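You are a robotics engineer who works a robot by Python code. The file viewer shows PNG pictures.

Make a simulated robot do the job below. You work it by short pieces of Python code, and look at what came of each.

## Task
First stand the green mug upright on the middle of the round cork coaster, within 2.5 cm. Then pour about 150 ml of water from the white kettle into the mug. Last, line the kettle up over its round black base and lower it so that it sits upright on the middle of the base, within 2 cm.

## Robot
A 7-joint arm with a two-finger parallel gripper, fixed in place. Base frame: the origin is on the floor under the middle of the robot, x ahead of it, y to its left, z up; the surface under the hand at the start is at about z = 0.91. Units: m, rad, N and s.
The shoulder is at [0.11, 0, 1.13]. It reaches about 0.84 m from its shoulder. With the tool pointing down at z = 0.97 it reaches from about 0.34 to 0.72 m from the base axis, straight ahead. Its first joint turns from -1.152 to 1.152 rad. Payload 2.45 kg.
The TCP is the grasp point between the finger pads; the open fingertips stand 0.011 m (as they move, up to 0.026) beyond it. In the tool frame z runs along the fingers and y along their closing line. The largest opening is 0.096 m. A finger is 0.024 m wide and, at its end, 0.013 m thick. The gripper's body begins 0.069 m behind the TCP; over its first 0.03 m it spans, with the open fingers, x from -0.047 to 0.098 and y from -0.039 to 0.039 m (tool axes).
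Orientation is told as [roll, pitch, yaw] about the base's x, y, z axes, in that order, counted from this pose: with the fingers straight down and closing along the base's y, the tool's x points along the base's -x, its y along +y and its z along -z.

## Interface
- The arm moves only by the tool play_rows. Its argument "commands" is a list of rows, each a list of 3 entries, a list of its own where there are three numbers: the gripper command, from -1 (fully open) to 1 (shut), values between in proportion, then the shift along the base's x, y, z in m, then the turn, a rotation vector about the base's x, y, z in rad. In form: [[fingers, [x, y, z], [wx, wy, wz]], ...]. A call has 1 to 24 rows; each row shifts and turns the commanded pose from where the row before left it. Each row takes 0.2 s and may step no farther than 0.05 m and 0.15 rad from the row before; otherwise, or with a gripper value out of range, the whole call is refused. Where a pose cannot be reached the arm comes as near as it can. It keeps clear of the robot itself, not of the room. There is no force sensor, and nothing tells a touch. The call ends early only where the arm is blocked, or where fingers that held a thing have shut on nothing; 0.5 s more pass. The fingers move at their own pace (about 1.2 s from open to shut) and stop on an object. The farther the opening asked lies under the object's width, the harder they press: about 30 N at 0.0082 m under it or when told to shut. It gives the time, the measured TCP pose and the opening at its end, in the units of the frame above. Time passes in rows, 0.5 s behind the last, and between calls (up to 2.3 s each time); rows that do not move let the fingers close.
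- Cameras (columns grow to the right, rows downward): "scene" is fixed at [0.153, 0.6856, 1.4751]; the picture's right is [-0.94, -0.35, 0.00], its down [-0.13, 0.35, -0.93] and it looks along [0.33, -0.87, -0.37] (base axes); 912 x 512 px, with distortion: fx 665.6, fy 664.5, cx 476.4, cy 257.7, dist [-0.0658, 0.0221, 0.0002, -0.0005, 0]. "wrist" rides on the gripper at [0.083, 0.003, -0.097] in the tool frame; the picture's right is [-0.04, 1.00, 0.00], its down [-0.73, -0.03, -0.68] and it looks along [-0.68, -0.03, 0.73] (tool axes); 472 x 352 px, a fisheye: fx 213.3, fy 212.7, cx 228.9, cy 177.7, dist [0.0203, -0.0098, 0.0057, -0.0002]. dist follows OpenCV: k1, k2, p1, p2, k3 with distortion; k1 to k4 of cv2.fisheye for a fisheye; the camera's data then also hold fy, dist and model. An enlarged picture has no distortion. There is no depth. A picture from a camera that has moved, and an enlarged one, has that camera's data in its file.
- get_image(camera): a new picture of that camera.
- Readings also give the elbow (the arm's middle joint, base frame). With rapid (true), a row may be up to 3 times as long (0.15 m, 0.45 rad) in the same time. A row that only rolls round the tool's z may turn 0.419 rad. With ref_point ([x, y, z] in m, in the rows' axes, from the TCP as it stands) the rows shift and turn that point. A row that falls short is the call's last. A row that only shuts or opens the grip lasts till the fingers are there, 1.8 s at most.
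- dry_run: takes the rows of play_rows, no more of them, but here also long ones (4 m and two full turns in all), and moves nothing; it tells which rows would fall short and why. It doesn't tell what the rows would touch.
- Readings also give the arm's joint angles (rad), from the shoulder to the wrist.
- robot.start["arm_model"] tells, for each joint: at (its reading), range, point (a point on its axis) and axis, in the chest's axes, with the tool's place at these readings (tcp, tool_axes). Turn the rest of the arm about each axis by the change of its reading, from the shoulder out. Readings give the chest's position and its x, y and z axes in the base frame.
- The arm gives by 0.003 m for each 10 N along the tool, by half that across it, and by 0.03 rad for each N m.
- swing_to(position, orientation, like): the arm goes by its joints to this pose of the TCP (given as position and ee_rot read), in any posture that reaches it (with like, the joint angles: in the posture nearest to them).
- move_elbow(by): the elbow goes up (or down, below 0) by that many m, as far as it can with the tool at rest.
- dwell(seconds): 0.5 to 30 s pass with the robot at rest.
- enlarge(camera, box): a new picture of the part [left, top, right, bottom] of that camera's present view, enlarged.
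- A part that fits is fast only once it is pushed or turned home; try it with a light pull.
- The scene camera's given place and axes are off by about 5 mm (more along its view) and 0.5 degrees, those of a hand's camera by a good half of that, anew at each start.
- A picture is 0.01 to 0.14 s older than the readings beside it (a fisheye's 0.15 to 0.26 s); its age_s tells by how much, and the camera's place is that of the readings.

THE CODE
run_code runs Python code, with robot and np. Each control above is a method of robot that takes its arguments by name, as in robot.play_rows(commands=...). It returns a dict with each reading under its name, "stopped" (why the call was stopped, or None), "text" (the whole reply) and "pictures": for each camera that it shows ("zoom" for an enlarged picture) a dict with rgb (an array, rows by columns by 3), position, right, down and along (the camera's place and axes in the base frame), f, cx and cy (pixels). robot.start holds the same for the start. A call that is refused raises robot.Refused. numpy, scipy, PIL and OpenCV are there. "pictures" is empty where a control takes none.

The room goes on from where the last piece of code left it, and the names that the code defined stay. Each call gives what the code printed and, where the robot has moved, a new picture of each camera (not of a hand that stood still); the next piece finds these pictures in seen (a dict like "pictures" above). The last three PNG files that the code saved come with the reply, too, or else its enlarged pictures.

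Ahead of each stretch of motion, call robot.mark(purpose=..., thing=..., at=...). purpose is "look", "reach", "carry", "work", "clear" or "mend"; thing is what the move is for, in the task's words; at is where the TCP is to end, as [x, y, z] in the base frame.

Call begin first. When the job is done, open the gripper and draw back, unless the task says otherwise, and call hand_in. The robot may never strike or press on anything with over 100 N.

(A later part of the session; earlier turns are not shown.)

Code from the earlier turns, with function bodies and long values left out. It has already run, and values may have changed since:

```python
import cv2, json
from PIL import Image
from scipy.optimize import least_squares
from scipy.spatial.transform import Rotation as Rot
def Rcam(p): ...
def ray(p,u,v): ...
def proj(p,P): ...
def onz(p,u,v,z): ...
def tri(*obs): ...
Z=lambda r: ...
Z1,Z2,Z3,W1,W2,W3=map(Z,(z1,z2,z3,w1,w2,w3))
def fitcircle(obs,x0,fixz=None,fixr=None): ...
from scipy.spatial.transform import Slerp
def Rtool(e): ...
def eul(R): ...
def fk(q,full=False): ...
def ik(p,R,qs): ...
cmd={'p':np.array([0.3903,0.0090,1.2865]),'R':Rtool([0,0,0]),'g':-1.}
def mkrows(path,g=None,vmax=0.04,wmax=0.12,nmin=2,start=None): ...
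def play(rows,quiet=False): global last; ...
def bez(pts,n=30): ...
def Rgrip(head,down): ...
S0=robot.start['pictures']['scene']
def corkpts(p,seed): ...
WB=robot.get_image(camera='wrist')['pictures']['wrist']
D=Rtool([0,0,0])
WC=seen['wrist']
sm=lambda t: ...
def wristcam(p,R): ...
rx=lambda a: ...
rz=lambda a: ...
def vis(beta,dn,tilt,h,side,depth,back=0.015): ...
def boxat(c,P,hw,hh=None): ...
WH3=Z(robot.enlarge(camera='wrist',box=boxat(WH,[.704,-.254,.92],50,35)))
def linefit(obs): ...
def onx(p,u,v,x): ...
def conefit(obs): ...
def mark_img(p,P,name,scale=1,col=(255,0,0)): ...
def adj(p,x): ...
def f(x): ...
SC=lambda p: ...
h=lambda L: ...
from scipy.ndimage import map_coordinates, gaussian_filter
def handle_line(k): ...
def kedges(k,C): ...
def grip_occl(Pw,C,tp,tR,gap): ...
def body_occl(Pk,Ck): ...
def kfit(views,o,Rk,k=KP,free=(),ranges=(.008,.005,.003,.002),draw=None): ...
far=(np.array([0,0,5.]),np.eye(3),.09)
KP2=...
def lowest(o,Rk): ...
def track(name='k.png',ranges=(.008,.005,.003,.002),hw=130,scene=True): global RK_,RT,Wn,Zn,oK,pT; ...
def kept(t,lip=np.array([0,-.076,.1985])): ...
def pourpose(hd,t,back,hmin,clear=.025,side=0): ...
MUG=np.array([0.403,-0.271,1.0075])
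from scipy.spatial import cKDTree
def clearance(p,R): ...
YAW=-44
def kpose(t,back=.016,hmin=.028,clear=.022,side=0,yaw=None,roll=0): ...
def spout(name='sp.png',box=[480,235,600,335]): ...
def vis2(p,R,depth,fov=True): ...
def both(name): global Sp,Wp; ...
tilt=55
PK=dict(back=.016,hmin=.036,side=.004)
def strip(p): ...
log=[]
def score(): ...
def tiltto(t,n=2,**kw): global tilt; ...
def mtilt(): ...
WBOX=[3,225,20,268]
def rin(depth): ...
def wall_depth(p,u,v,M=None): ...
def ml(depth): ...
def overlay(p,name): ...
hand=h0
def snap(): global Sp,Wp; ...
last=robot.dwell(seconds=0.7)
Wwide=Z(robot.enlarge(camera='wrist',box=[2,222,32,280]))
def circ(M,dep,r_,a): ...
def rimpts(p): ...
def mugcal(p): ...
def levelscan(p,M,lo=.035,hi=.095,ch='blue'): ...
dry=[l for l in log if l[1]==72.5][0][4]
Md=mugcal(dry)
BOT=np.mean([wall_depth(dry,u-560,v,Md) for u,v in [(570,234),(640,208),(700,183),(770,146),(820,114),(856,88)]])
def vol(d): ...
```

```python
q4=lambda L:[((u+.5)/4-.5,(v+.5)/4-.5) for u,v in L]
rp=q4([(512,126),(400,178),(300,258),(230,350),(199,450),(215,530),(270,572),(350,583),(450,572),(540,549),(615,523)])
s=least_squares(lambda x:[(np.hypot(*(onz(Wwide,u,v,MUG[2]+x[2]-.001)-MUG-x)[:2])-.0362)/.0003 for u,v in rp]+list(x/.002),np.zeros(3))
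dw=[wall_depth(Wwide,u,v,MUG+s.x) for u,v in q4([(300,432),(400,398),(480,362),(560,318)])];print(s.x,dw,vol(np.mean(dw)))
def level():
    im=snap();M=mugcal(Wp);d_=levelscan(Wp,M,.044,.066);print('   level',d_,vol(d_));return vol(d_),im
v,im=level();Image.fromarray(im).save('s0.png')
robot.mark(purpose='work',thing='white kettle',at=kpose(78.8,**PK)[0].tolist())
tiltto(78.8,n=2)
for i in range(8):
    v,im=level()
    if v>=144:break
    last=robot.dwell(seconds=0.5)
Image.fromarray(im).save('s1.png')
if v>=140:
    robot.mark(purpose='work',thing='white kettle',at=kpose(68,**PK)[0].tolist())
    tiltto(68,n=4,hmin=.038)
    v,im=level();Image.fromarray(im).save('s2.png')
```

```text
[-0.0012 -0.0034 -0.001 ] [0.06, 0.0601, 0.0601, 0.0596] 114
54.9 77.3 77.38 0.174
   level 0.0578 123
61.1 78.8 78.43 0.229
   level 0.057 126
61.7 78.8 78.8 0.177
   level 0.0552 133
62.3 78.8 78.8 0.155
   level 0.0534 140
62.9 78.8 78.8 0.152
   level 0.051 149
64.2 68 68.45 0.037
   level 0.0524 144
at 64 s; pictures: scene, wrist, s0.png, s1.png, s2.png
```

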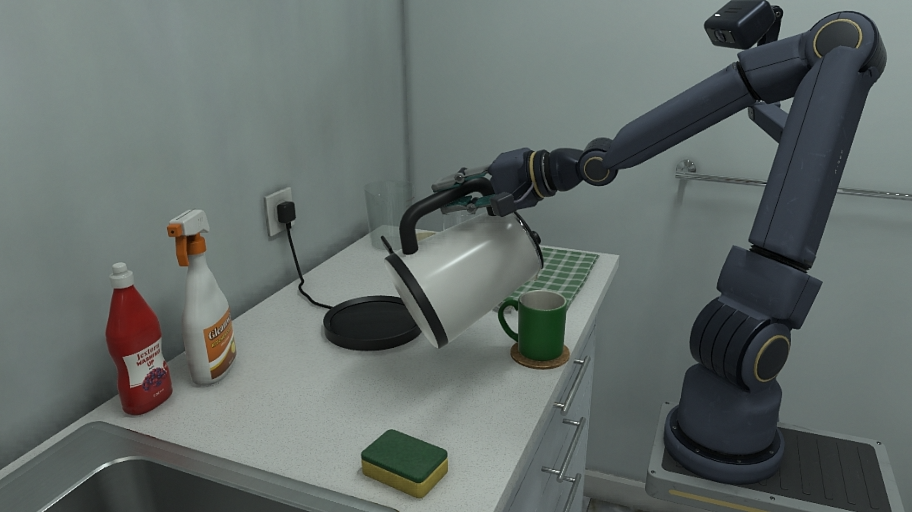

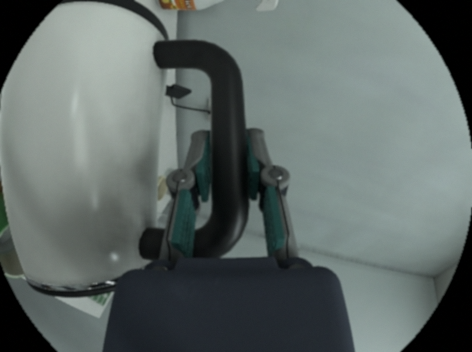

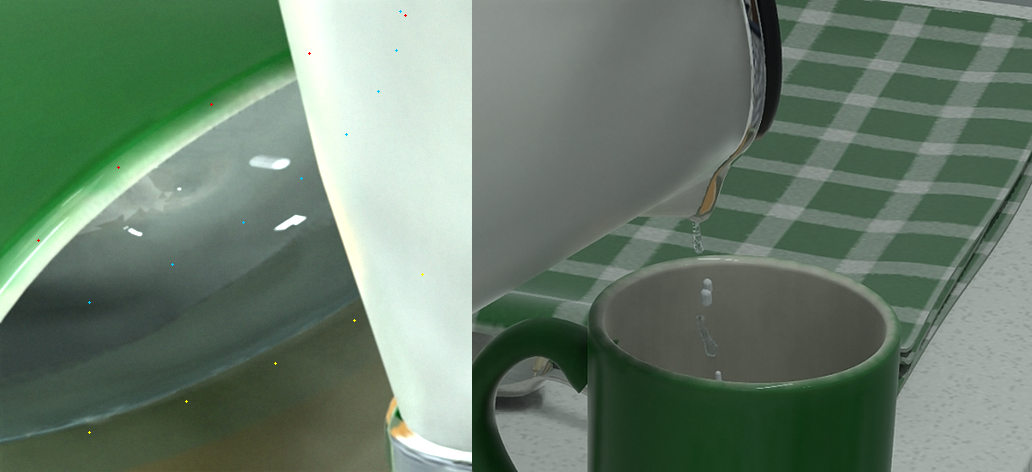

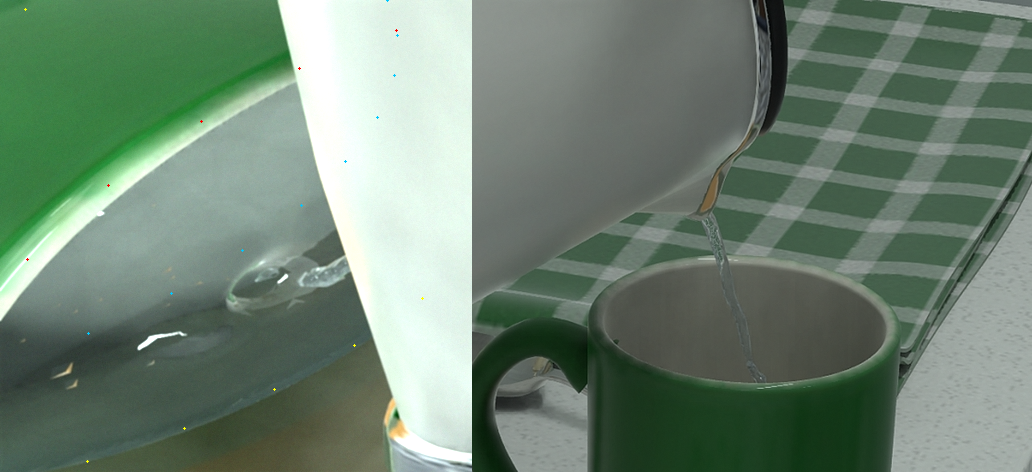

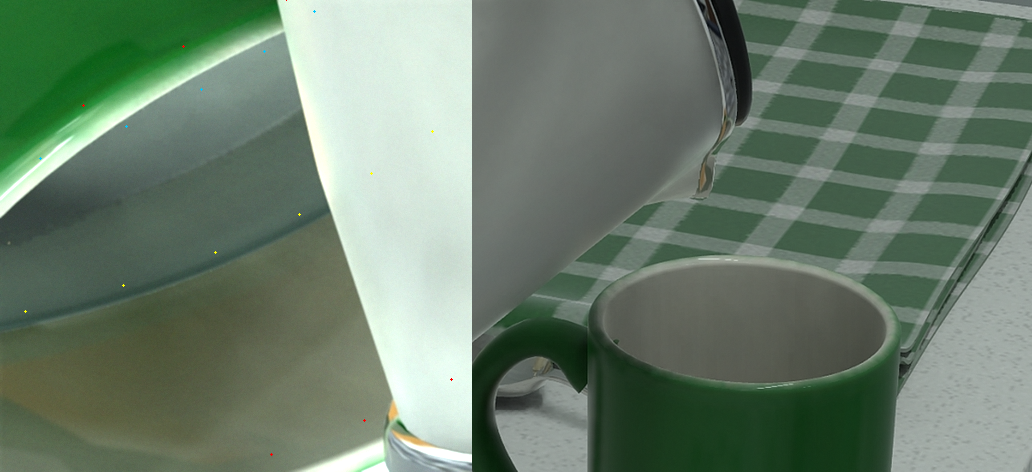

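```python
v,im=level();Image.fromarray(im).save('s0.png')
def base_edges(x,C):
    cx,cy,r_,zt,zb=x;a0=np.arctan2(C[1]-cy,C[0]-cx);da=np.arccos(r_/np.hypot(C[0]-cx,C[1]-cy))
    a1=a0+np.linspace(-da,da,24)*.97;a2=a0+np.pi+np.linspace(-1,1,30)*(np.pi-da)
    P=[[cx+r_*np.cos(a),cy+r_*np.sin(a),zb] for a in a1]+[[cx+r_*np.cos(a),cy+r_*np.sin(a),zt] for a in a2]
    A=np.r_[a1,a2];return np.array(P),np.c_[np.cos(A),np.sin(A),0*A],np.c_[-np.sin(A),np.cos(A),0*A]
def basefit(views,x,fix={}):
    x=np.array(x,float)
    for k_,v_ in fix.items():x[k_]=v_
    for rg in (14,7,4):
        M=[]
        for p,tp,tR,gap in views:
            g=gaussian_filter(p['rgb'].astype(float).mean(2),.8);P,N,T=base_edges(x,p['position']);uv=proj(p,P)
            t2=proj(p,P+T*1e-4)-uv;n2=np.c_[-t2[:,1],t2[:,0]];n2/=np.linalg.norm(n2,axis=1)[:,None];n2*=np.sign(((proj(p,P+N*1e-4)-uv)*n2).sum(1))[:,None]
            ss=np.linspace(-rg,rg,81);X=uv[:,None]+n2[:,None]*ss[None,:,None];smp=lambda X:map_coordinates(g,[X[...,1],X[...,0]],order=1,mode='nearest')
            gr=smp(X+n2[:,None])-smp(X-n2[:,None]);j=gr.argmax(1);ii=np.arange(len(j))
            ok=(gr[ii,j]>25)&~grip_occl(P,p['position'],tp,tR,gap)&(uv>4).all(1)&(uv[:,0]<g.shape[1]-4)&(uv[:,1]<g.shape[0]-4)
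            M.append((p,ok,X[ii,j],n2,((np.array([x[0],x[1],.92])-p['position'])@p['along'])/p['f']))
        def f(y):
            y=y.copy()
            for k_,v_ in fix.items():y[k_]=v_
            return np.concatenate([(((proj(p,base_edges(y,p['position'])[0])-tg)*n2).sum(1)*sc)[ok] for p,ok,tg,n2,sc in M])
        s=least_squares(f,x,loss='cauchy',f_scale=.001);x=s.x
        for k_,v_ in fix.items():x[k_]=v_
    return x,round(float(np.median(abs(s.fun))),5),[int(m[1].sum()) for m in M]
V={'scene':(SC(Z3),*far),'H':(WH3,*far),'start':(W3,np.array([0.3896,0.0094,1.2863]),D,.096),'C':(WC,np.array([0.4811,-0.1401,1.0288]),D,.096),'B':(WB,np.array([0.3926,-0.1188,1.061]),D,.096)}
x0=[.71,-.256,.089,.932,.907]
for n,v_ in V.items():print(n,basefit([v_],x0,{4:.907}))
print('all',basefit(list(V.values()),x0))
print('wrist',basefit(list(V.values())[1:],x0))
p=SC(Z3)
inner=[(286,268),(320,212),(400,182),(490,173),(580,184),(640,212),(662,245)]
floor=[(320,217),(400,187),(490,178),(580,189),(640,217)]
xb=basefit([V['scene']],x0,{4:.907})[0]
for z in (.918,.921,.924,.927):print(z,[round(float(np.hypot(*(onz(p,u,v,z)[:2]-xb[:2]))),4) for u,v in inner],[round(float(np.hypot(*(onz(p,u,v,z)[:2]-xb[:2]))),4) for u,v in floor])
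Image.fromarray(np.clip(Z3['rgb'][130:410,240:710].astype(float)*3,0,255).astype(np.uint8)).resize((940,560),Image.BICUBIC).save('base.png')
```

```text
64.2 68 68.45 0.037
   level 0.0522 144
code40:4: RuntimeWarning: invalid value encountered in arccos
  cx,cy,r_,zt,zb=x;a0=np.arctan2(C[1]-cy,C[0]-cx);da=np.arccos(r_/np.hypot(C[0]-cx,C[1]-cy))
scene (array([ 0.7131, -0.2593,  0.0905,  0.929 ,  0.907 ]), 0.00013, [49])
H (array([ 0.7158, -0.2611,  0.0911,  0.9288,  0.907 ]), 0.00018, [51])
start (array([ 0.7131, -0.2581,  0.0905,  0.9277,  0.907 ]), 0.00018, [37])
C (array([ 0.7156, -0.258 ,  0.0919,  0.9258,  0.907 ]), 0.00011, [13])
B (array([ 0.7109, -0.2566,  0.0885,  0.9271,  0.907 ]), 0.00035, [26])
all (array([ 0.7111, -0.2568,  0.0897,  0.9312,  0.909 ]), 0.00053, [48, 52, 37, 12, 28])
wrist (array([ 0.709 , -0.2554,  0.0892,  0.933 ,  0.9112]), 0.00036, [51, 37, 12, 28])
0.918 [0.0802, 0.0908, 0.0924, 0.09, 0.0863, 0.0829, 0.0808] [0.0873, 0.0874, 0.0847, 0.0819, 0.0803]
0.921 [0.0793, 0.0864, 0.0864, 0.0837, 0.0811, 0.0799, 0.0803] [0.0831, 0.0815, 0.0784, 0.0768, 0.0777]
0.924 [0.0789, 0.0822, 0.0804, 0.0773, 0.076, 0.0774, 0.0803] [0.0792, 0.0756, 0.072, 0.0719, 0.0755]
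0.927 [0.0788, 0.0783, 0.0745, 0.071, 0.0711, 0.0752, 0.0807] [0.0756, 0.0698, 0.0657, 0.0672, 0.0737]
at 66 s; pictures: s0.png, base.png
```

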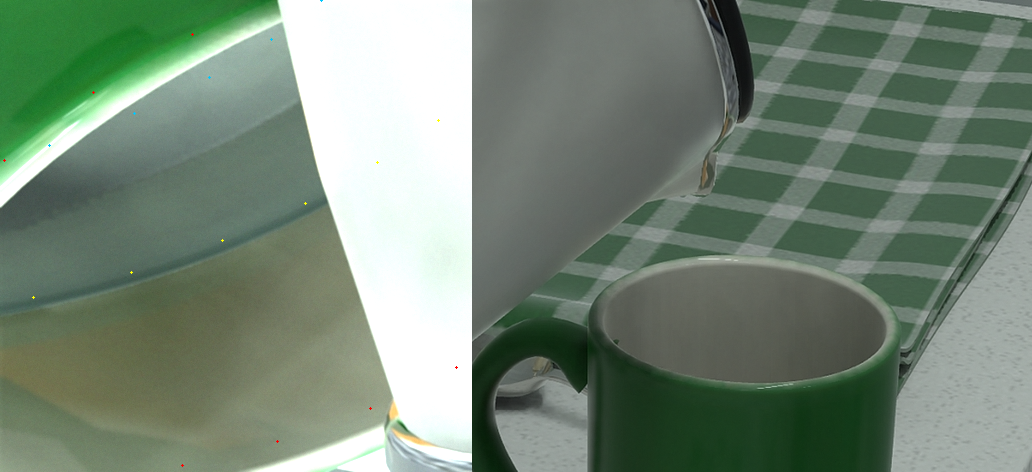

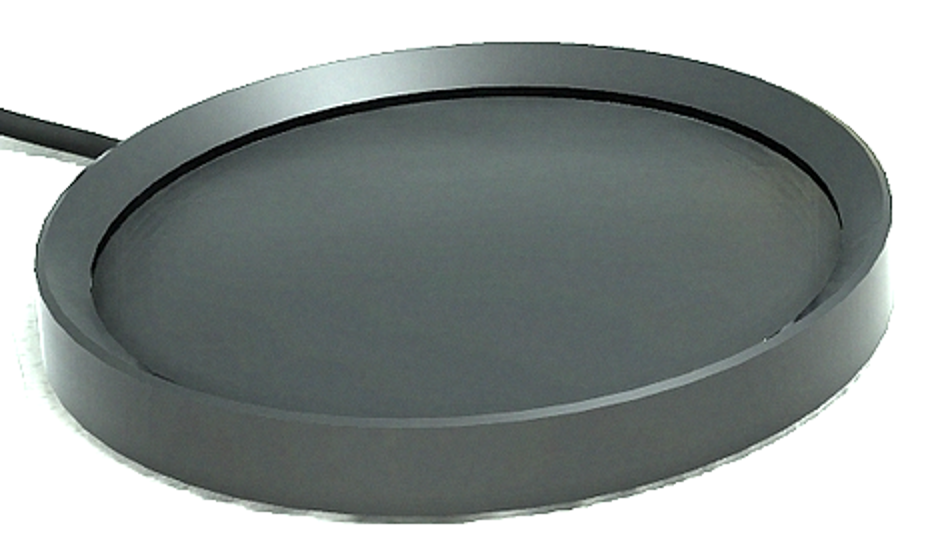

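```python
BASE=np.array([0.712,-0.258,0.922])
print('spray',onz(SC(S0),212,370,.907),'jug',onz(SC(S0),427,278,.907))
Rk0=cmd['R']@hand['R'];o0=cmd['p']+cmd['R']@hand['o'];low0=lowest(o0,Rk0)[2]
YE=-22
Re=rz(YE)@hand['R'].T;pe=np.array([BASE[0],BASE[1],0.975])-Re@hand['o'];p0=cmd['p'].copy()
path=[]
for s_ in np.linspace(0,1,41)[1:]:
    Rk=rz(YAW+(YE-YAW)*s_)@rx(68*(1-s_));R=Rk@hand['R'].T;p=p0+(pe-p0)*s_
    p[2]=low0+(.975-low0)*s_+.008*np.sin(np.pi*s_)-lowest(R@hand['o'],Rk)[2];path.append((p,R))
print(low0,pe,[tuple(map(lambda v:v and float(v),clearance(*x))) for x in path[::4]])
rows=mkrows(path,vmax=0.025,wmax=0.07);d=robot.dry_run(commands=rows);print(len(rows),d['text'])
if 'every row is in reach' in d['text']:
    robot.mark(purpose='carry',thing='white kettle',at=(pe-[0,0,.053]).tolist())
    r=play(rows);track(ranges=(.012,.008,.005,.003,.002))
```

```text
spray [ 0.8884 -0.0304  0.907 ] jug [ 0.7178 -0.499   0.907 ]
0.9720677750615089 [ 0.7551 -0.1409  1.1093] [(0.045, 0.064, None), (0.061, 0.067, None), (0.075, 0.07, 0.086), (0.082, 0.072, 0.068), (0.087, 0.074, 0.055), (0.093, 0.074, 0.05), (0.098, 0.074, 0.047), (0.106, 0.073, 0.045), (0.119, 0.072, 0.044), (0.136, 0.07, 0.042)]
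20 every row is in reach
t 70.9 pos [0.7572, -0.1386, 1.109] rot [0.072, -0.78, -0.542] gap 0.0232 q [-0.449, 1.038, -1.23, 1.283, -1.888, -0.693, 2.801] | cmd [ 0.7551 -0.1409  1.1093] [ 0.0608 -0.7822 -0.5324]
kettle [ 0.7086 -0.2497  0.9703] tilt,side,yaw [  1.1   1.2 -24.4] lowest [ 0.7423 -0.32    0.968 ] lip [ 0.6783 -0.327   1.1671] (0.00021775502658086357, [54, 75])
  grip pt [-0.001   0.1239  0.1328] change in hand [ 0.7  1.1 -2.3] gap 0.0232
at 71 s; pictures: scene, wrist, k.png
```

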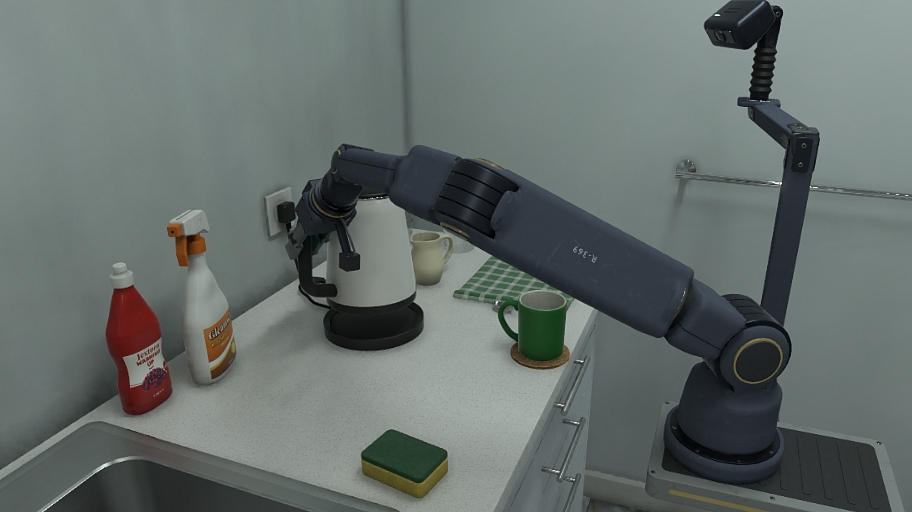

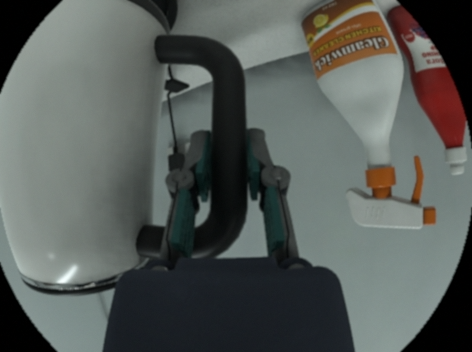

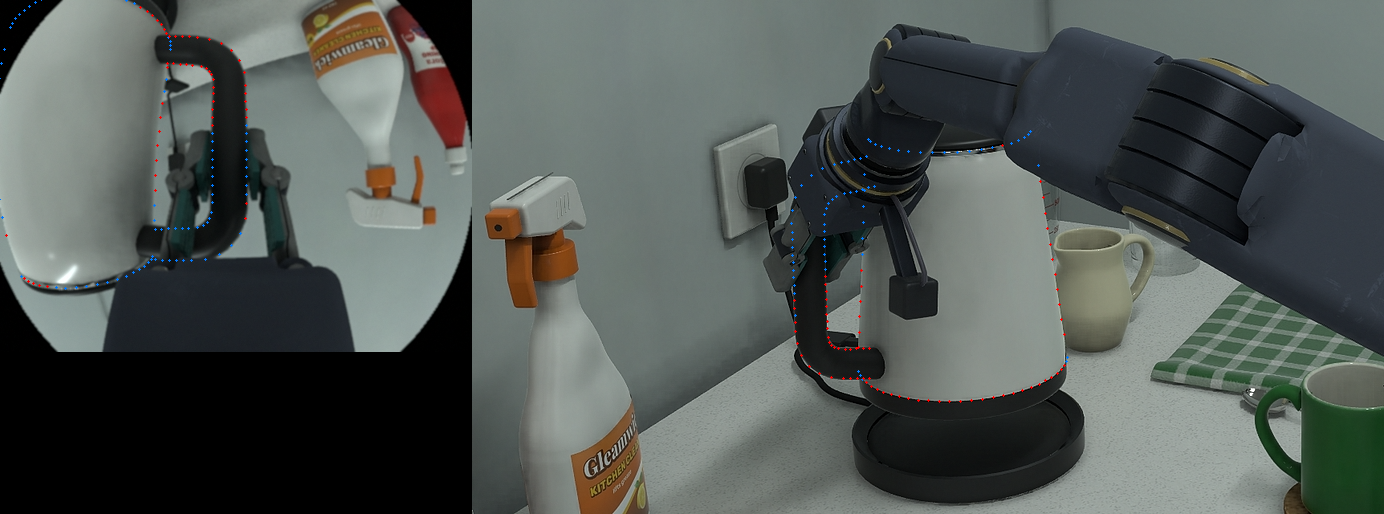

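```python
print('elbow',last['elbow'])
track(name='k_a.png')
# correction that takes the measured kettle pose to the wanted one
def toward(ot):
    yaw=Rot.from_matrix(RK_).as_euler('xyz',degrees=True)[2];dR=rz(yaw)@RK_.T
    return np.array(ot)+dR@(cmd['p']-oK),dR@cmd['R']
pt_,Rt_=toward([BASE[0],BASE[1],0.939]);p0=cmd['p'].copy()
sl=Slerp([0,1],Rot.from_matrix([cmd['R'],Rt_]))
path=[(p,sl(sm((i+1)/16)).as_matrix()) for i,p in enumerate(bez([p0,pt_+[0,0,.018],pt_],20))]
rows=mkrows(path,vmax=0.011);d=robot.dry_run(commands=rows);print(pt_,len(rows),d['text'])
if 'every row is in reach' in d['text']:
    robot.mark(purpose='carry',thing='white kettle',at=(pt_-[0,0,.017]).tolist())
    r=play(rows);track()
    ZP=SC(Z(robot.enlarge(camera='scene',box=[295,275,445,360])));Image.fromarray(np.clip(ZP['rgb']*1.7,0,255).astype(np.uint8)).save('zp.png')
    WP=Z(robot.enlarge(camera='wrist',box=[60,0,200,80]));Image.fromarray(np.clip(WP['rgb']*1.7,0,255).astype(np.uint8)).resize((944,944),Image.BICUBIC).save('wp.png')
```

```text
elbow [0.3765, 0.1005, 1.2854]
kettle [ 0.7086 -0.2497  0.9703] tilt,side,yaw [  1.2   1.2 -24.3] lowest [ 0.7361 -0.3226  0.968 ] lip [ 0.6783 -0.327   1.1671] (0.0002180629289223909, [54, 76])
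  grip pt [-0.0009  0.1239  0.1327] change in hand [0. 0. 0.] gap 0.0232
[ 0.7569 -0.1455  1.0755] 5 every row is in reach
t 72.9 pos [0.7582, -0.1451, 1.0737] rot [0.04, -0.806, -0.517] gap 0.0258 q [-0.445, 1.075, -1.178, 1.332, -1.824, -0.593, 2.717] | cmd [ 0.7569 -0.1455  1.0755] [ 0.0353 -0.8058 -0.5139]
kettle [ 0.707  -0.2494  0.9313] tilt,side,yaw [  3.4   2.  -26.8] lowest [ 0.7112 -0.3271  0.926 ] lip [ 0.6722 -0.3333  1.1247] (0.00017034147701466647, [60, 77])
  grip pt [-0.0027  0.1242  0.1318] change in hand [ 3.7  2.1 -2.7] gap 0.0258
at 73 s; pictures: scene, wrist, k.png, zp.png, wp.png
```

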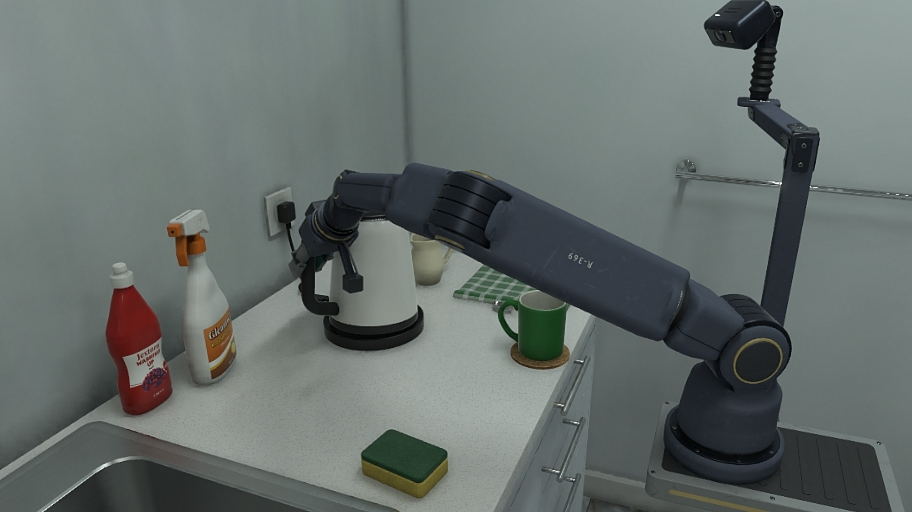

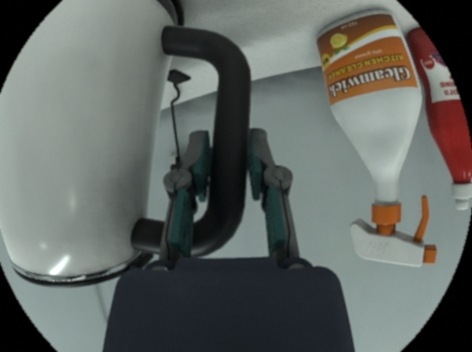

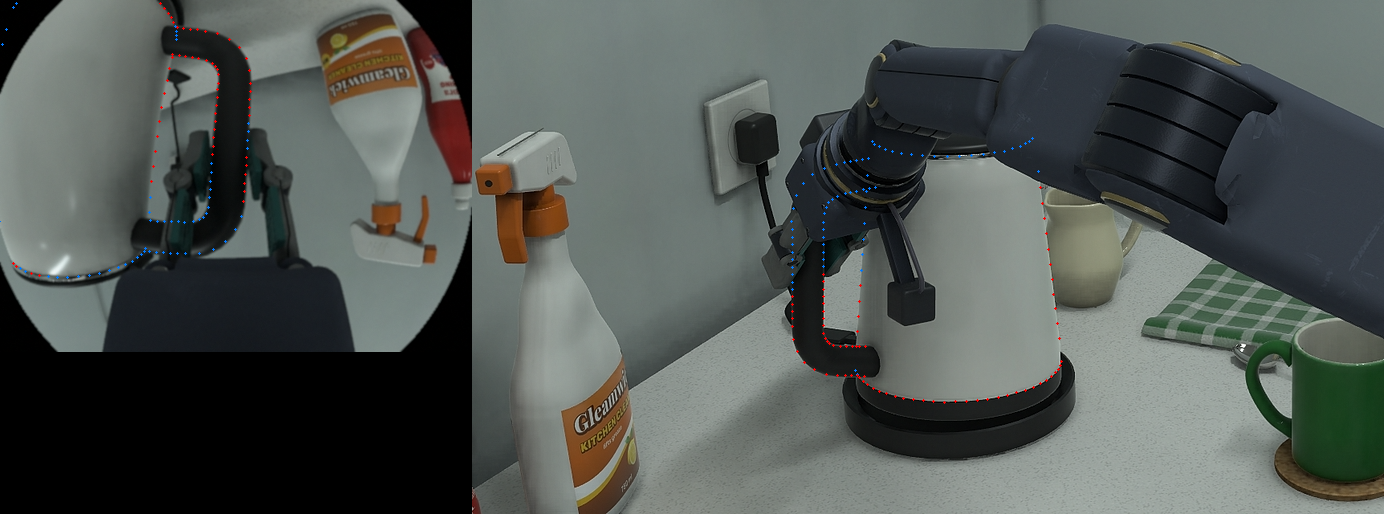

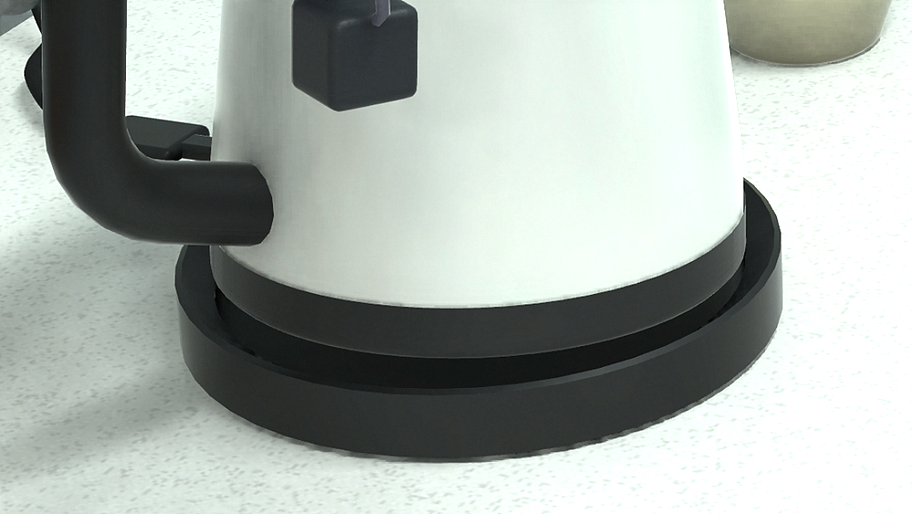

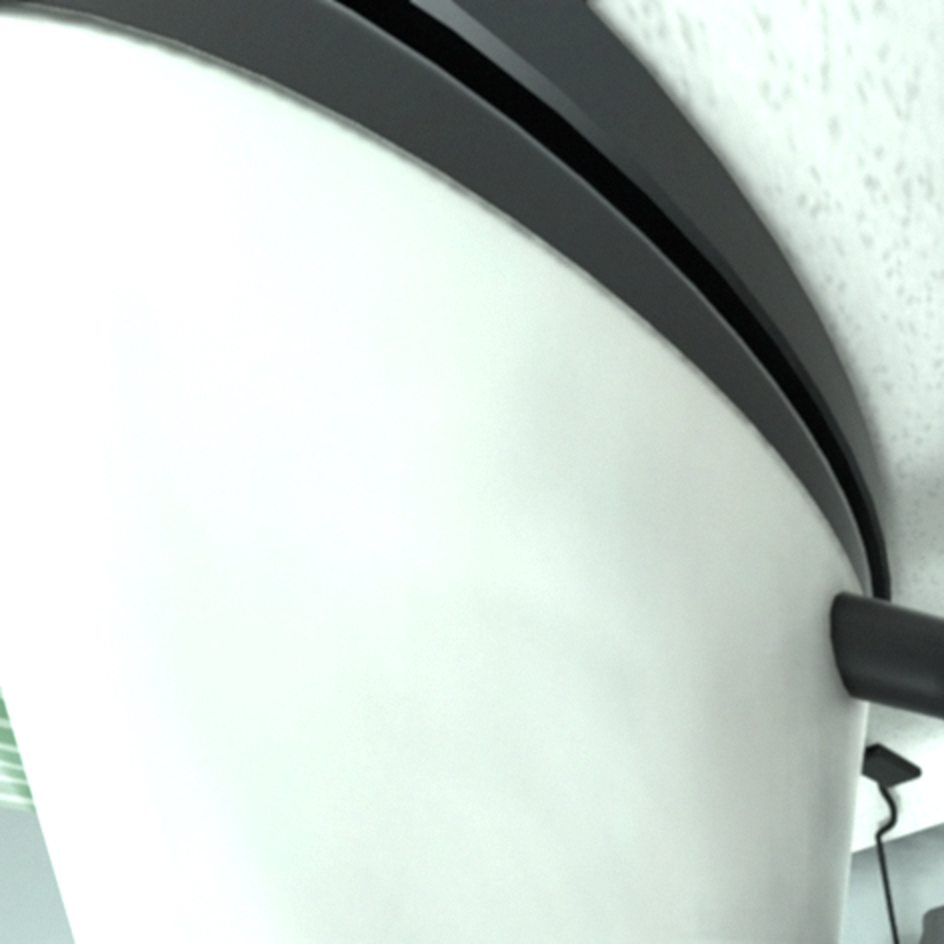

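```python
track(name='k_a.png')
ZP=SC(Z(robot.enlarge(camera='scene',box=[295,275,445,360])));WP=Z(robot.enlarge(camera='wrist',box=[60,0,200,80]))
o2,R2,_,e=kfit([(Wn,pT,RT,last['finger_gap'],1),(ZP,pT,RT,last['finger_gap'],1),(WP,pT,RT,last['finger_gap'],1)],oK,RK_,k=KP2,ranges=(.003,.002))
print(o2,Rot.from_matrix(R2).as_euler('xyz',degrees=True),e)
print('base bottom',fitcircle([(ZP,[(200,390),(260,430),(350,453),(440,459),(560,447),(680,407),(760,350)]),(WP,h([(590,3),(670,98),(750,204),(820,315),(868,420)]))],[.712,-.258,.907,.09],fixr=.0903))
pt_,Rt_=toward([BASE[0],BASE[1],0.9215]);p0=cmd['p'].copy()
sl=Slerp([0,1],Rot.from_matrix([cmd['R'],Rt_]))
path=[(p,sl(sm((i+1)/15)).as_matrix()) for i,p in enumerate(bez([p0,pt_+[0,0,.009],pt_],20))]
rows=mkrows(path,vmax=0.005,wmax=.025);d=robot.dry_run(commands=rows);print(pt_,pt_-p0,len(rows),d['text'])
if 'every row is in reach' in d['text']:
    robot.mark(purpose='carry',thing='white kettle',at=pt_.tolist())
    r=play(rows);track()
    ZP=SC(Z(robot.enlarge(camera='scene',box=[295,275,445,360])));Image.fromarray(np.clip(ZP['rgb']*1.7,0,255).astype(np.uint8)).save('zp.png')
    WP=Z(robot.enlarge(camera='wrist',box=[60,0,200,80]));Image.fromarray(np.clip(WP['rgb']*1.7,0,255).astype(np.uint8)).save('wp.png')
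```

```text
kettle [ 0.707  -0.2494  0.9313] tilt,side,yaw [  3.4   2.1 -26.8] lowest [ 0.7113 -0.3271  0.9259] lip [ 0.6726 -0.3335  1.1246] (0.0002100699035205943, [61, 77])
  grip pt [-0.0028  0.1242  0.1318] change in hand [0.  0.1 0.1] gap 0.0258
[ 0.7067 -0.2491  0.932 ] [  3.3641   1.5856 -26.9225] (0.00022628222851497212, [59, 66, 39])
base bottom (array([ 0.7144, -0.2601,  0.9074,  0.0903]), np.float64(0.0011111164594060224))
[ 0.7609 -0.1443  1.0585] [ 0.004   0.0012 -0.017 ] 6 every row is in reach
t 74.5 pos [0.7602, -0.143, 1.0599] rot [-0.064, -0.845, -0.436] gap 0.0258 q [-0.475, 1.121, -1.176, 1.353, -1.808, -0.506, 2.688] | cmd [ 0.7609 -0.1443  1.0585] [-0.051  -0.8435 -0.4495]
kettle [ 0.7058 -0.2524  0.9239] tilt,side,yaw [  0.3   0.7 -27.8] lowest [ 0.7529 -0.3146  0.9229] lip [ 0.6705 -0.3243  1.122 ] (0.00016510132123477293, [63, 70])
  grip pt [-0.0007  0.1227  0.132 ] change in hand [ 1.   0.8 -1.2] gap 0.0258
at 74 s; pictures: scene, wrist, k.png, zp.png, wp.png
```

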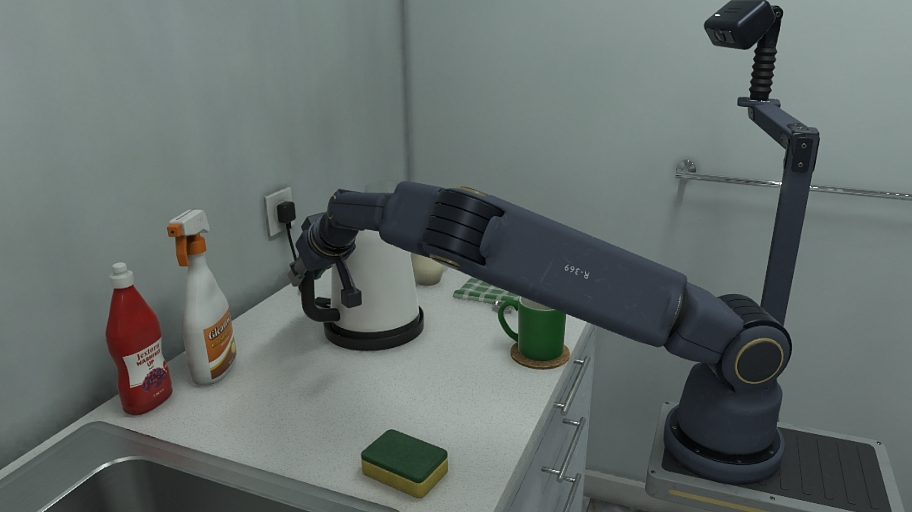

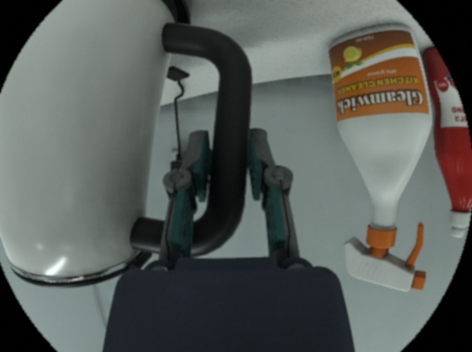

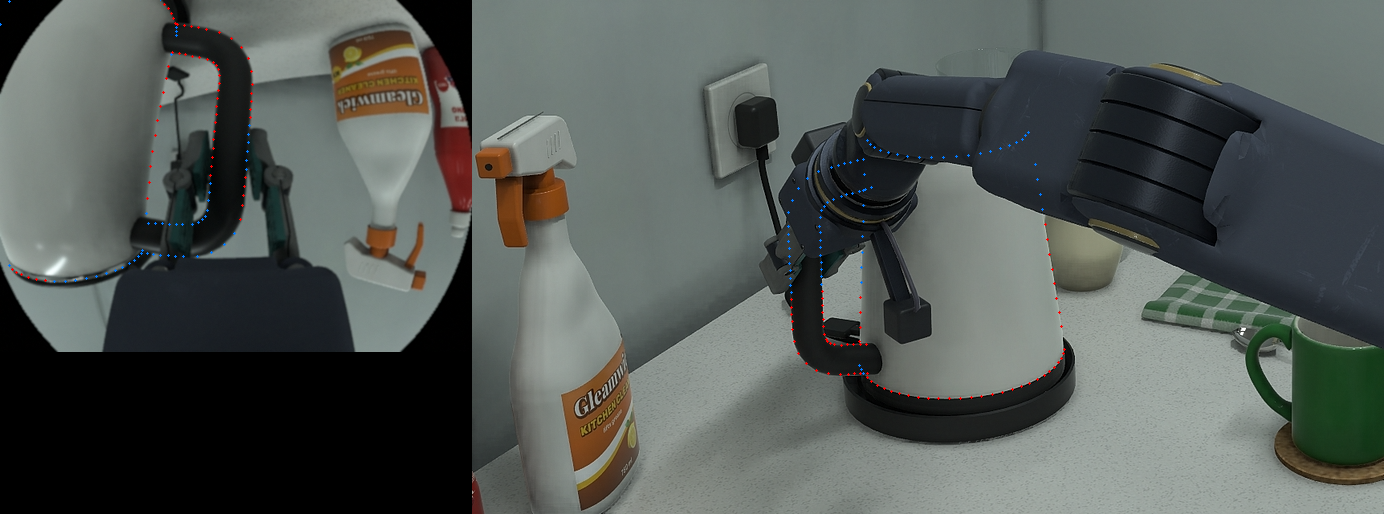

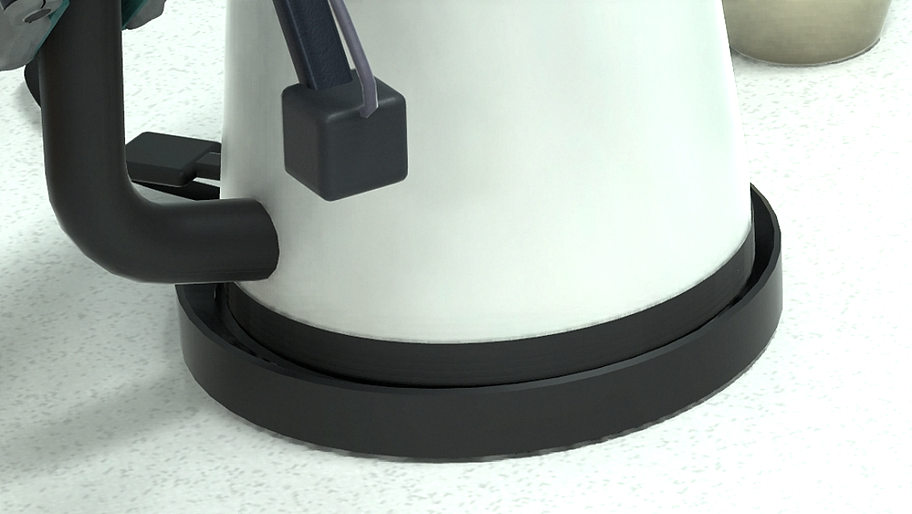

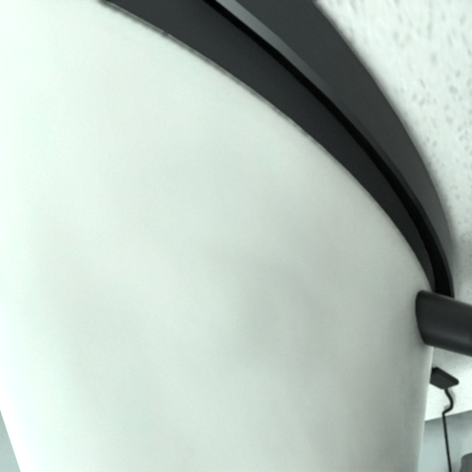

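```python
pt_=cmd['p']+[0.003,-0.002,-0.0045]
robot.mark(purpose='carry',thing='white kettle',at=pt_.tolist())
r=play(mkrows([(pt_,cmd['R'])],vmax=0.004));track()
ZP=SC(Z(robot.enlarge(camera='scene',box=[295,275,445,360])));Image.fromarray(np.clip(ZP['rgb']*1.7,0,255).astype(np.uint8)).save('zp.png')
WP=Z(robot.enlarge(camera='wrist',box=[60,0,200,80]));Image.fromarray(np.clip(WP['rgb']*1.7,0,255).astype(np.uint8)).save('wp.png')
```

```text
t 75.4 pos [0.7629, -0.144, 1.0576] rot [-0.067, -0.851, -0.436] gap 0.0252 q [-0.466, 1.133, -1.176, 1.337, -1.808, -0.504, 2.697] | cmd [ 0.7639 -0.1463  1.054 ] [-0.051  -0.8435 -0.4495]
kettle [ 0.7112 -0.2587  0.9233] tilt,side,yaw [ -0.8  -0.4 -27.2] lowest [ 0.7074 -0.1808  0.9222] lip [ 0.675  -0.326   1.1229] (0.00018928901229433882, [60, 69])
  grip pt [-0.0017  0.1238  0.1326] change in hand [-1.  -0.8  0.7] gap 0.0252
at 75 s; pictures: scene, wrist, k.png, zp.png, wp.png
```

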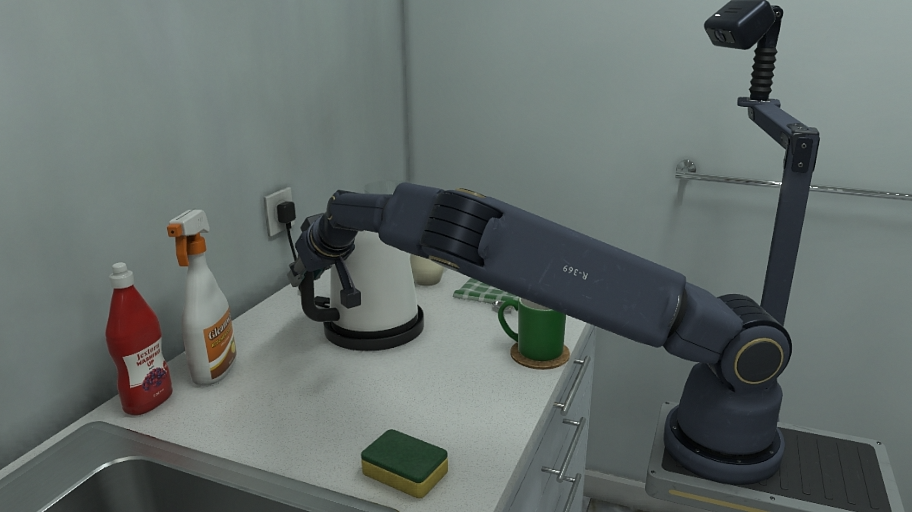

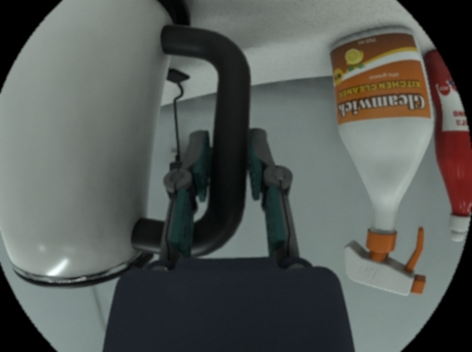

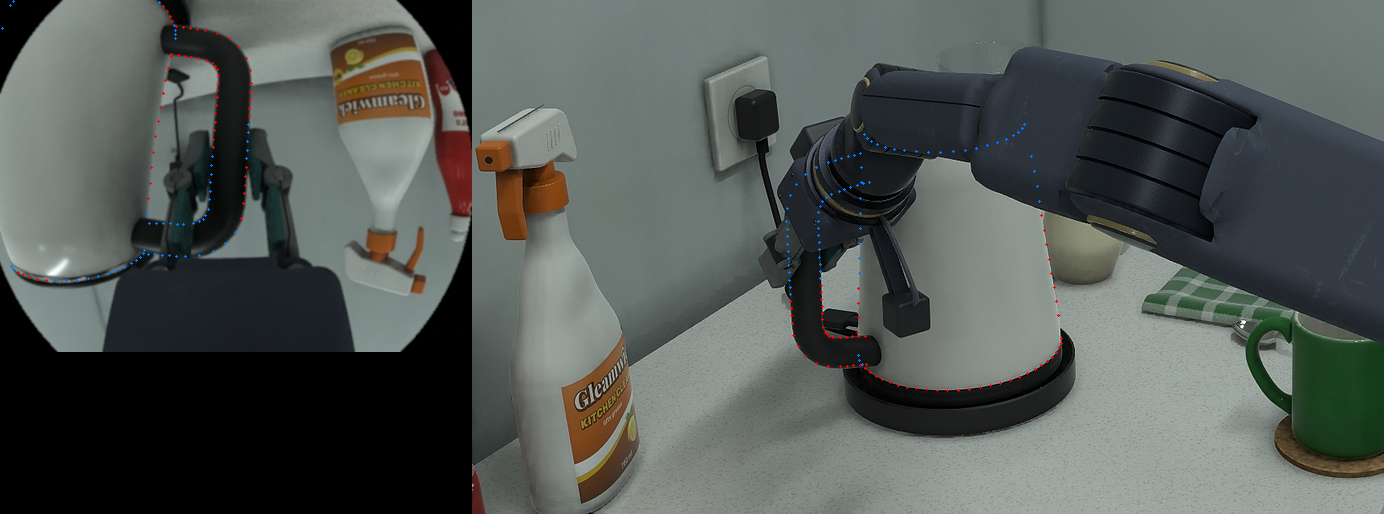

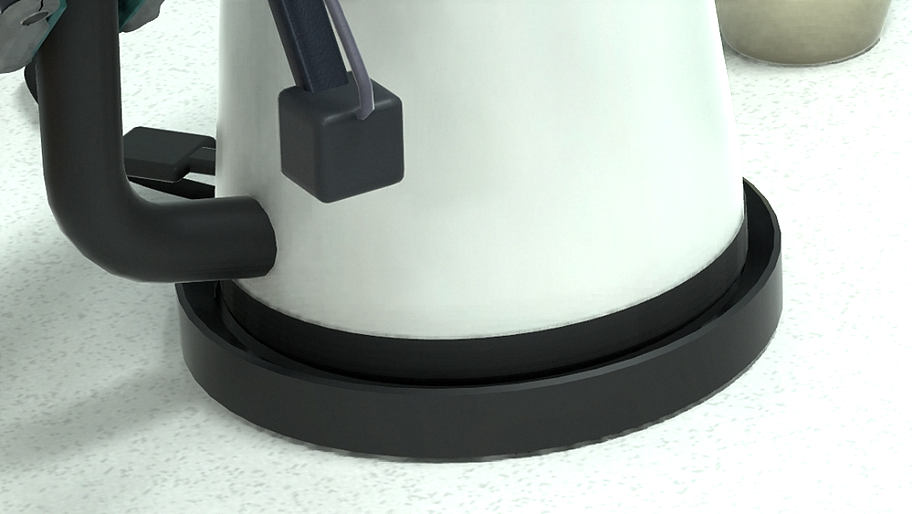

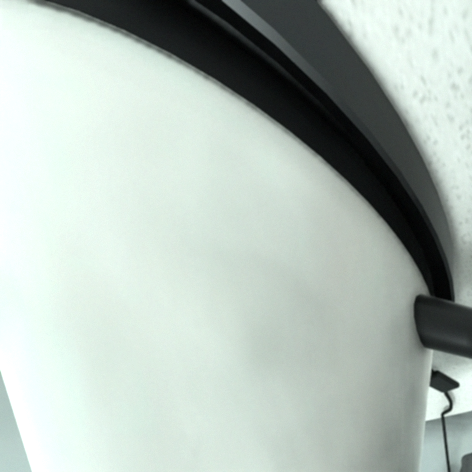

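```python
robot.mark(purpose='clear',thing='white kettle',at=cmd['p'].tolist())
r=play([[0.04,[0,0,0],[0,0,0]]]);track()
WQ=Z(robot.enlarge(camera='wrist',box=[130,50,330,270]));Image.fromarray(np.clip(WQ['rgb']*1.4,0,255).astype(np.uint8)).save('wq.png')
hdg=cmd['R'][:,2].copy();back=-(cmd['R'][:,2]*np.cos(.45)-cmd['R'][:,0]*np.sin(.45));print('back',back)
p0=cmd['p'].copy();pend=np.array([0.57,-0.04,1.19]);p1=p0+back*.06
Rend=Rtool([0,-0.55,-0.25]);sl=Slerp([0,1],Rot.from_matrix([cmd['R'],Rend]))
path=[(p1,cmd['R'])]+[(p,sl(sm((i+1)/30)).as_matrix()) for i,p in enumerate(bez([p1,p1+back*.09,pend],30))]
rows=mkrows(path,vmax=0.03)
acc=np.zeros(3);mins=[];Rr=cmd['R'];HL=handle_line(KP2)
for rw in rows:
    if np.linalg.norm(acc)>.11: rw[0]=-1.
    acc=acc+rw[1];Rr=Rot.from_rotvec(rw[2]).as_matrix()@Rr;g_=.023 if rw[0]>-1 else .048
    Fp=np.array([[x,sy*y,z] for x in(-.014,.014) for sy in (-1,1) for y in (g_,g_+.018) for z in np.linspace(-.04,.024,8)])
    K=(Fp@Rr.T+p0+acc-oK)@RK_
    mins.append((round(float((np.hypot(K[:,0],K[:,1])-np.interp(K[:,2],[.019,.195],[.0794,.0603])).min()),3),round(float(cKDTree(HL).query(K)[0].min()-.011),3)))
print(mins);print(len(rows),robot.dry_run(commands=rows)['text'])
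```

```text
t 76.4 pos [0.7642, -0.1466, 1.0542] rot [-0.049, -0.839, -0.451] gap 0.0456 q [-0.454, 1.131, -1.168, 1.328, -1.805, -0.517, 2.695] | cmd [ 0.7639 -0.1463  1.054 ] [-0.051  -0.8435 -0.4495]
kettle [ 0.7113 -0.2589  0.9216] tilt,side,yaw [ -0.4  -0.5 -28.3] lowest [ 0.6762 -0.1892  0.9207] lip [ 0.6728 -0.3265  1.1205] (0.00018333659856717432, [72, 70])
  grip pt [-0.0017  0.123   0.1301] change in hand [-0.3 -0.8 -1. ] gap 0.0456
back [-0.8455  0.4588  0.273 ]
[(0.012, 0.011), (0.016, 0.013), (0.024, 0.032), (0.039, 0.056), (0.058, 0.078), (0.062, 0.097), (0.082, 0.118), (0.101, 0.14), (0.118, 0.163), (0.132, 0.182), (0.137, 0.19)]
11 every row is in reach
at 76 s; pictures: scene, wrist, k.png, wq.png
```

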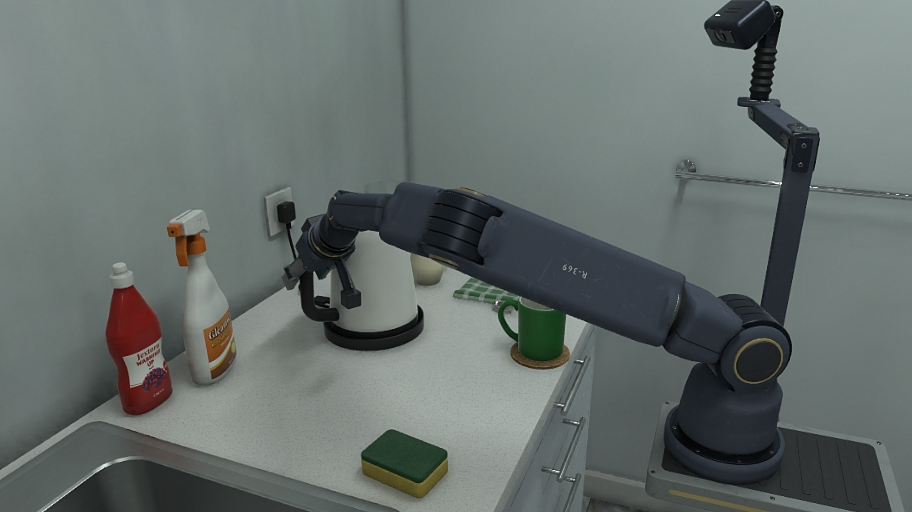

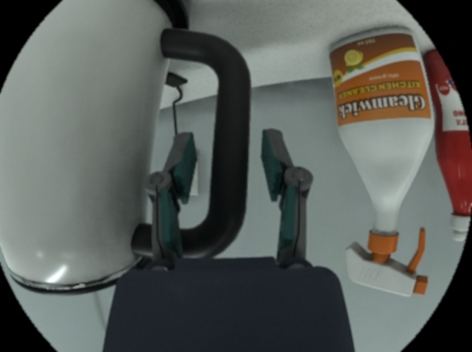

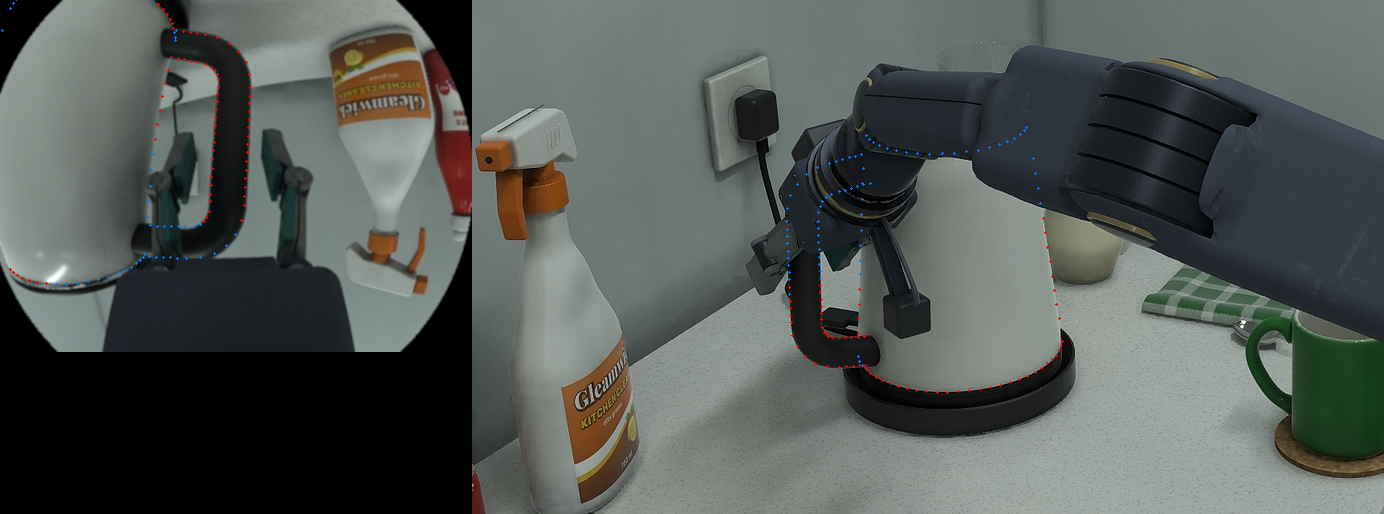

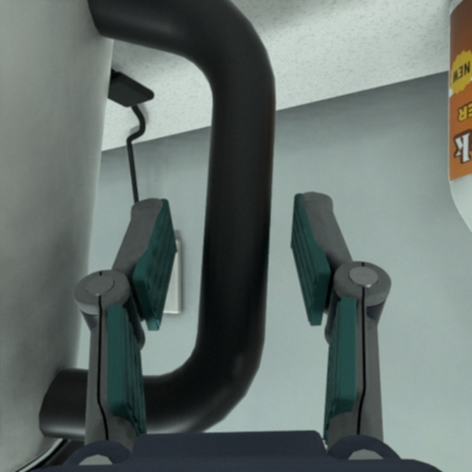

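```python
pend=np.array([0.53,-0.08,1.22]);Rend=Rtool([0,-0.12,-0.45]);sl=Slerp([0,1],Rot.from_matrix([cmd['R'],Rend]))
path=[(p1,cmd['R'])]+[(p,sl(sm((i+1)/30)).as_matrix()) for i,p in enumerate(bez([p1,p1+back*.11,pend],30))]
rows=mkrows(path,vmax=0.032,wmax=.12)
acc=np.zeros(3);mins=[];Rr=cmd['R']
for rw in rows:
    if np.linalg.norm(acc)>.10: rw[0]=-1.
    acc=acc+rw[1];Rr=Rot.from_rotvec(rw[2]).as_matrix()@Rr;g_=.023 if rw[0]>-1 else .048
    Fp=np.array([[x,sy*y,z] for x in(-.014,.014) for sy in (-1,1) for y in (g_,g_+.018) for z in np.linspace(-.04,.024,8)])
    K=(Fp@Rr.T+p0+acc-oK)@RK_
    mins.append(min((np.hypot(K[:,0],K[:,1])-np.interp(K[:,2],[.019,.195],[.0794,.0603])).min(),cKDTree(HL).query(K)[0].min()-.011))
d=robot.dry_run(commands=rows);print(np.round(mins,3),d['text'])
if 'every row is in reach' in d['text'] and min(mins)>.008:
    robot.mark(purpose='clear',thing='white kettle',at=pend.tolist())
    r=play(rows)
    WF=robot.get_image(camera='wrist')['pictures']['wrist']
    WF1=Z(robot.enlarge(camera='wrist',box=boxat(WF,MUG-[0,0,.03],42)))
    ZF1=SC(Z(robot.enlarge(camera='scene',box=[270,170,610,390])))
    ZF2=SC(Z(robot.enlarge(camera='scene',box=[470,275,610,385])))
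```

```text
[0.011 0.014 0.027 0.043 0.062 0.069 0.088 0.107 0.126 0.144 0.157 0.162] every row is in reach
t 80.0 pos [0.5313, -0.0791, 1.2206] rot [-0.001, -0.124, -0.452] gap 0.096 q [-0.738, 0.745, -1.649, 1.428, -2.346, -1.613, 2.805] | cmd [ 0.53 -0.08  1.22] [ 0.   -0.12 -0.45]
at 80 s; pictures: scene, wrist, 227_zoom.png, 228_zoom.png, 229_zoom.png
```

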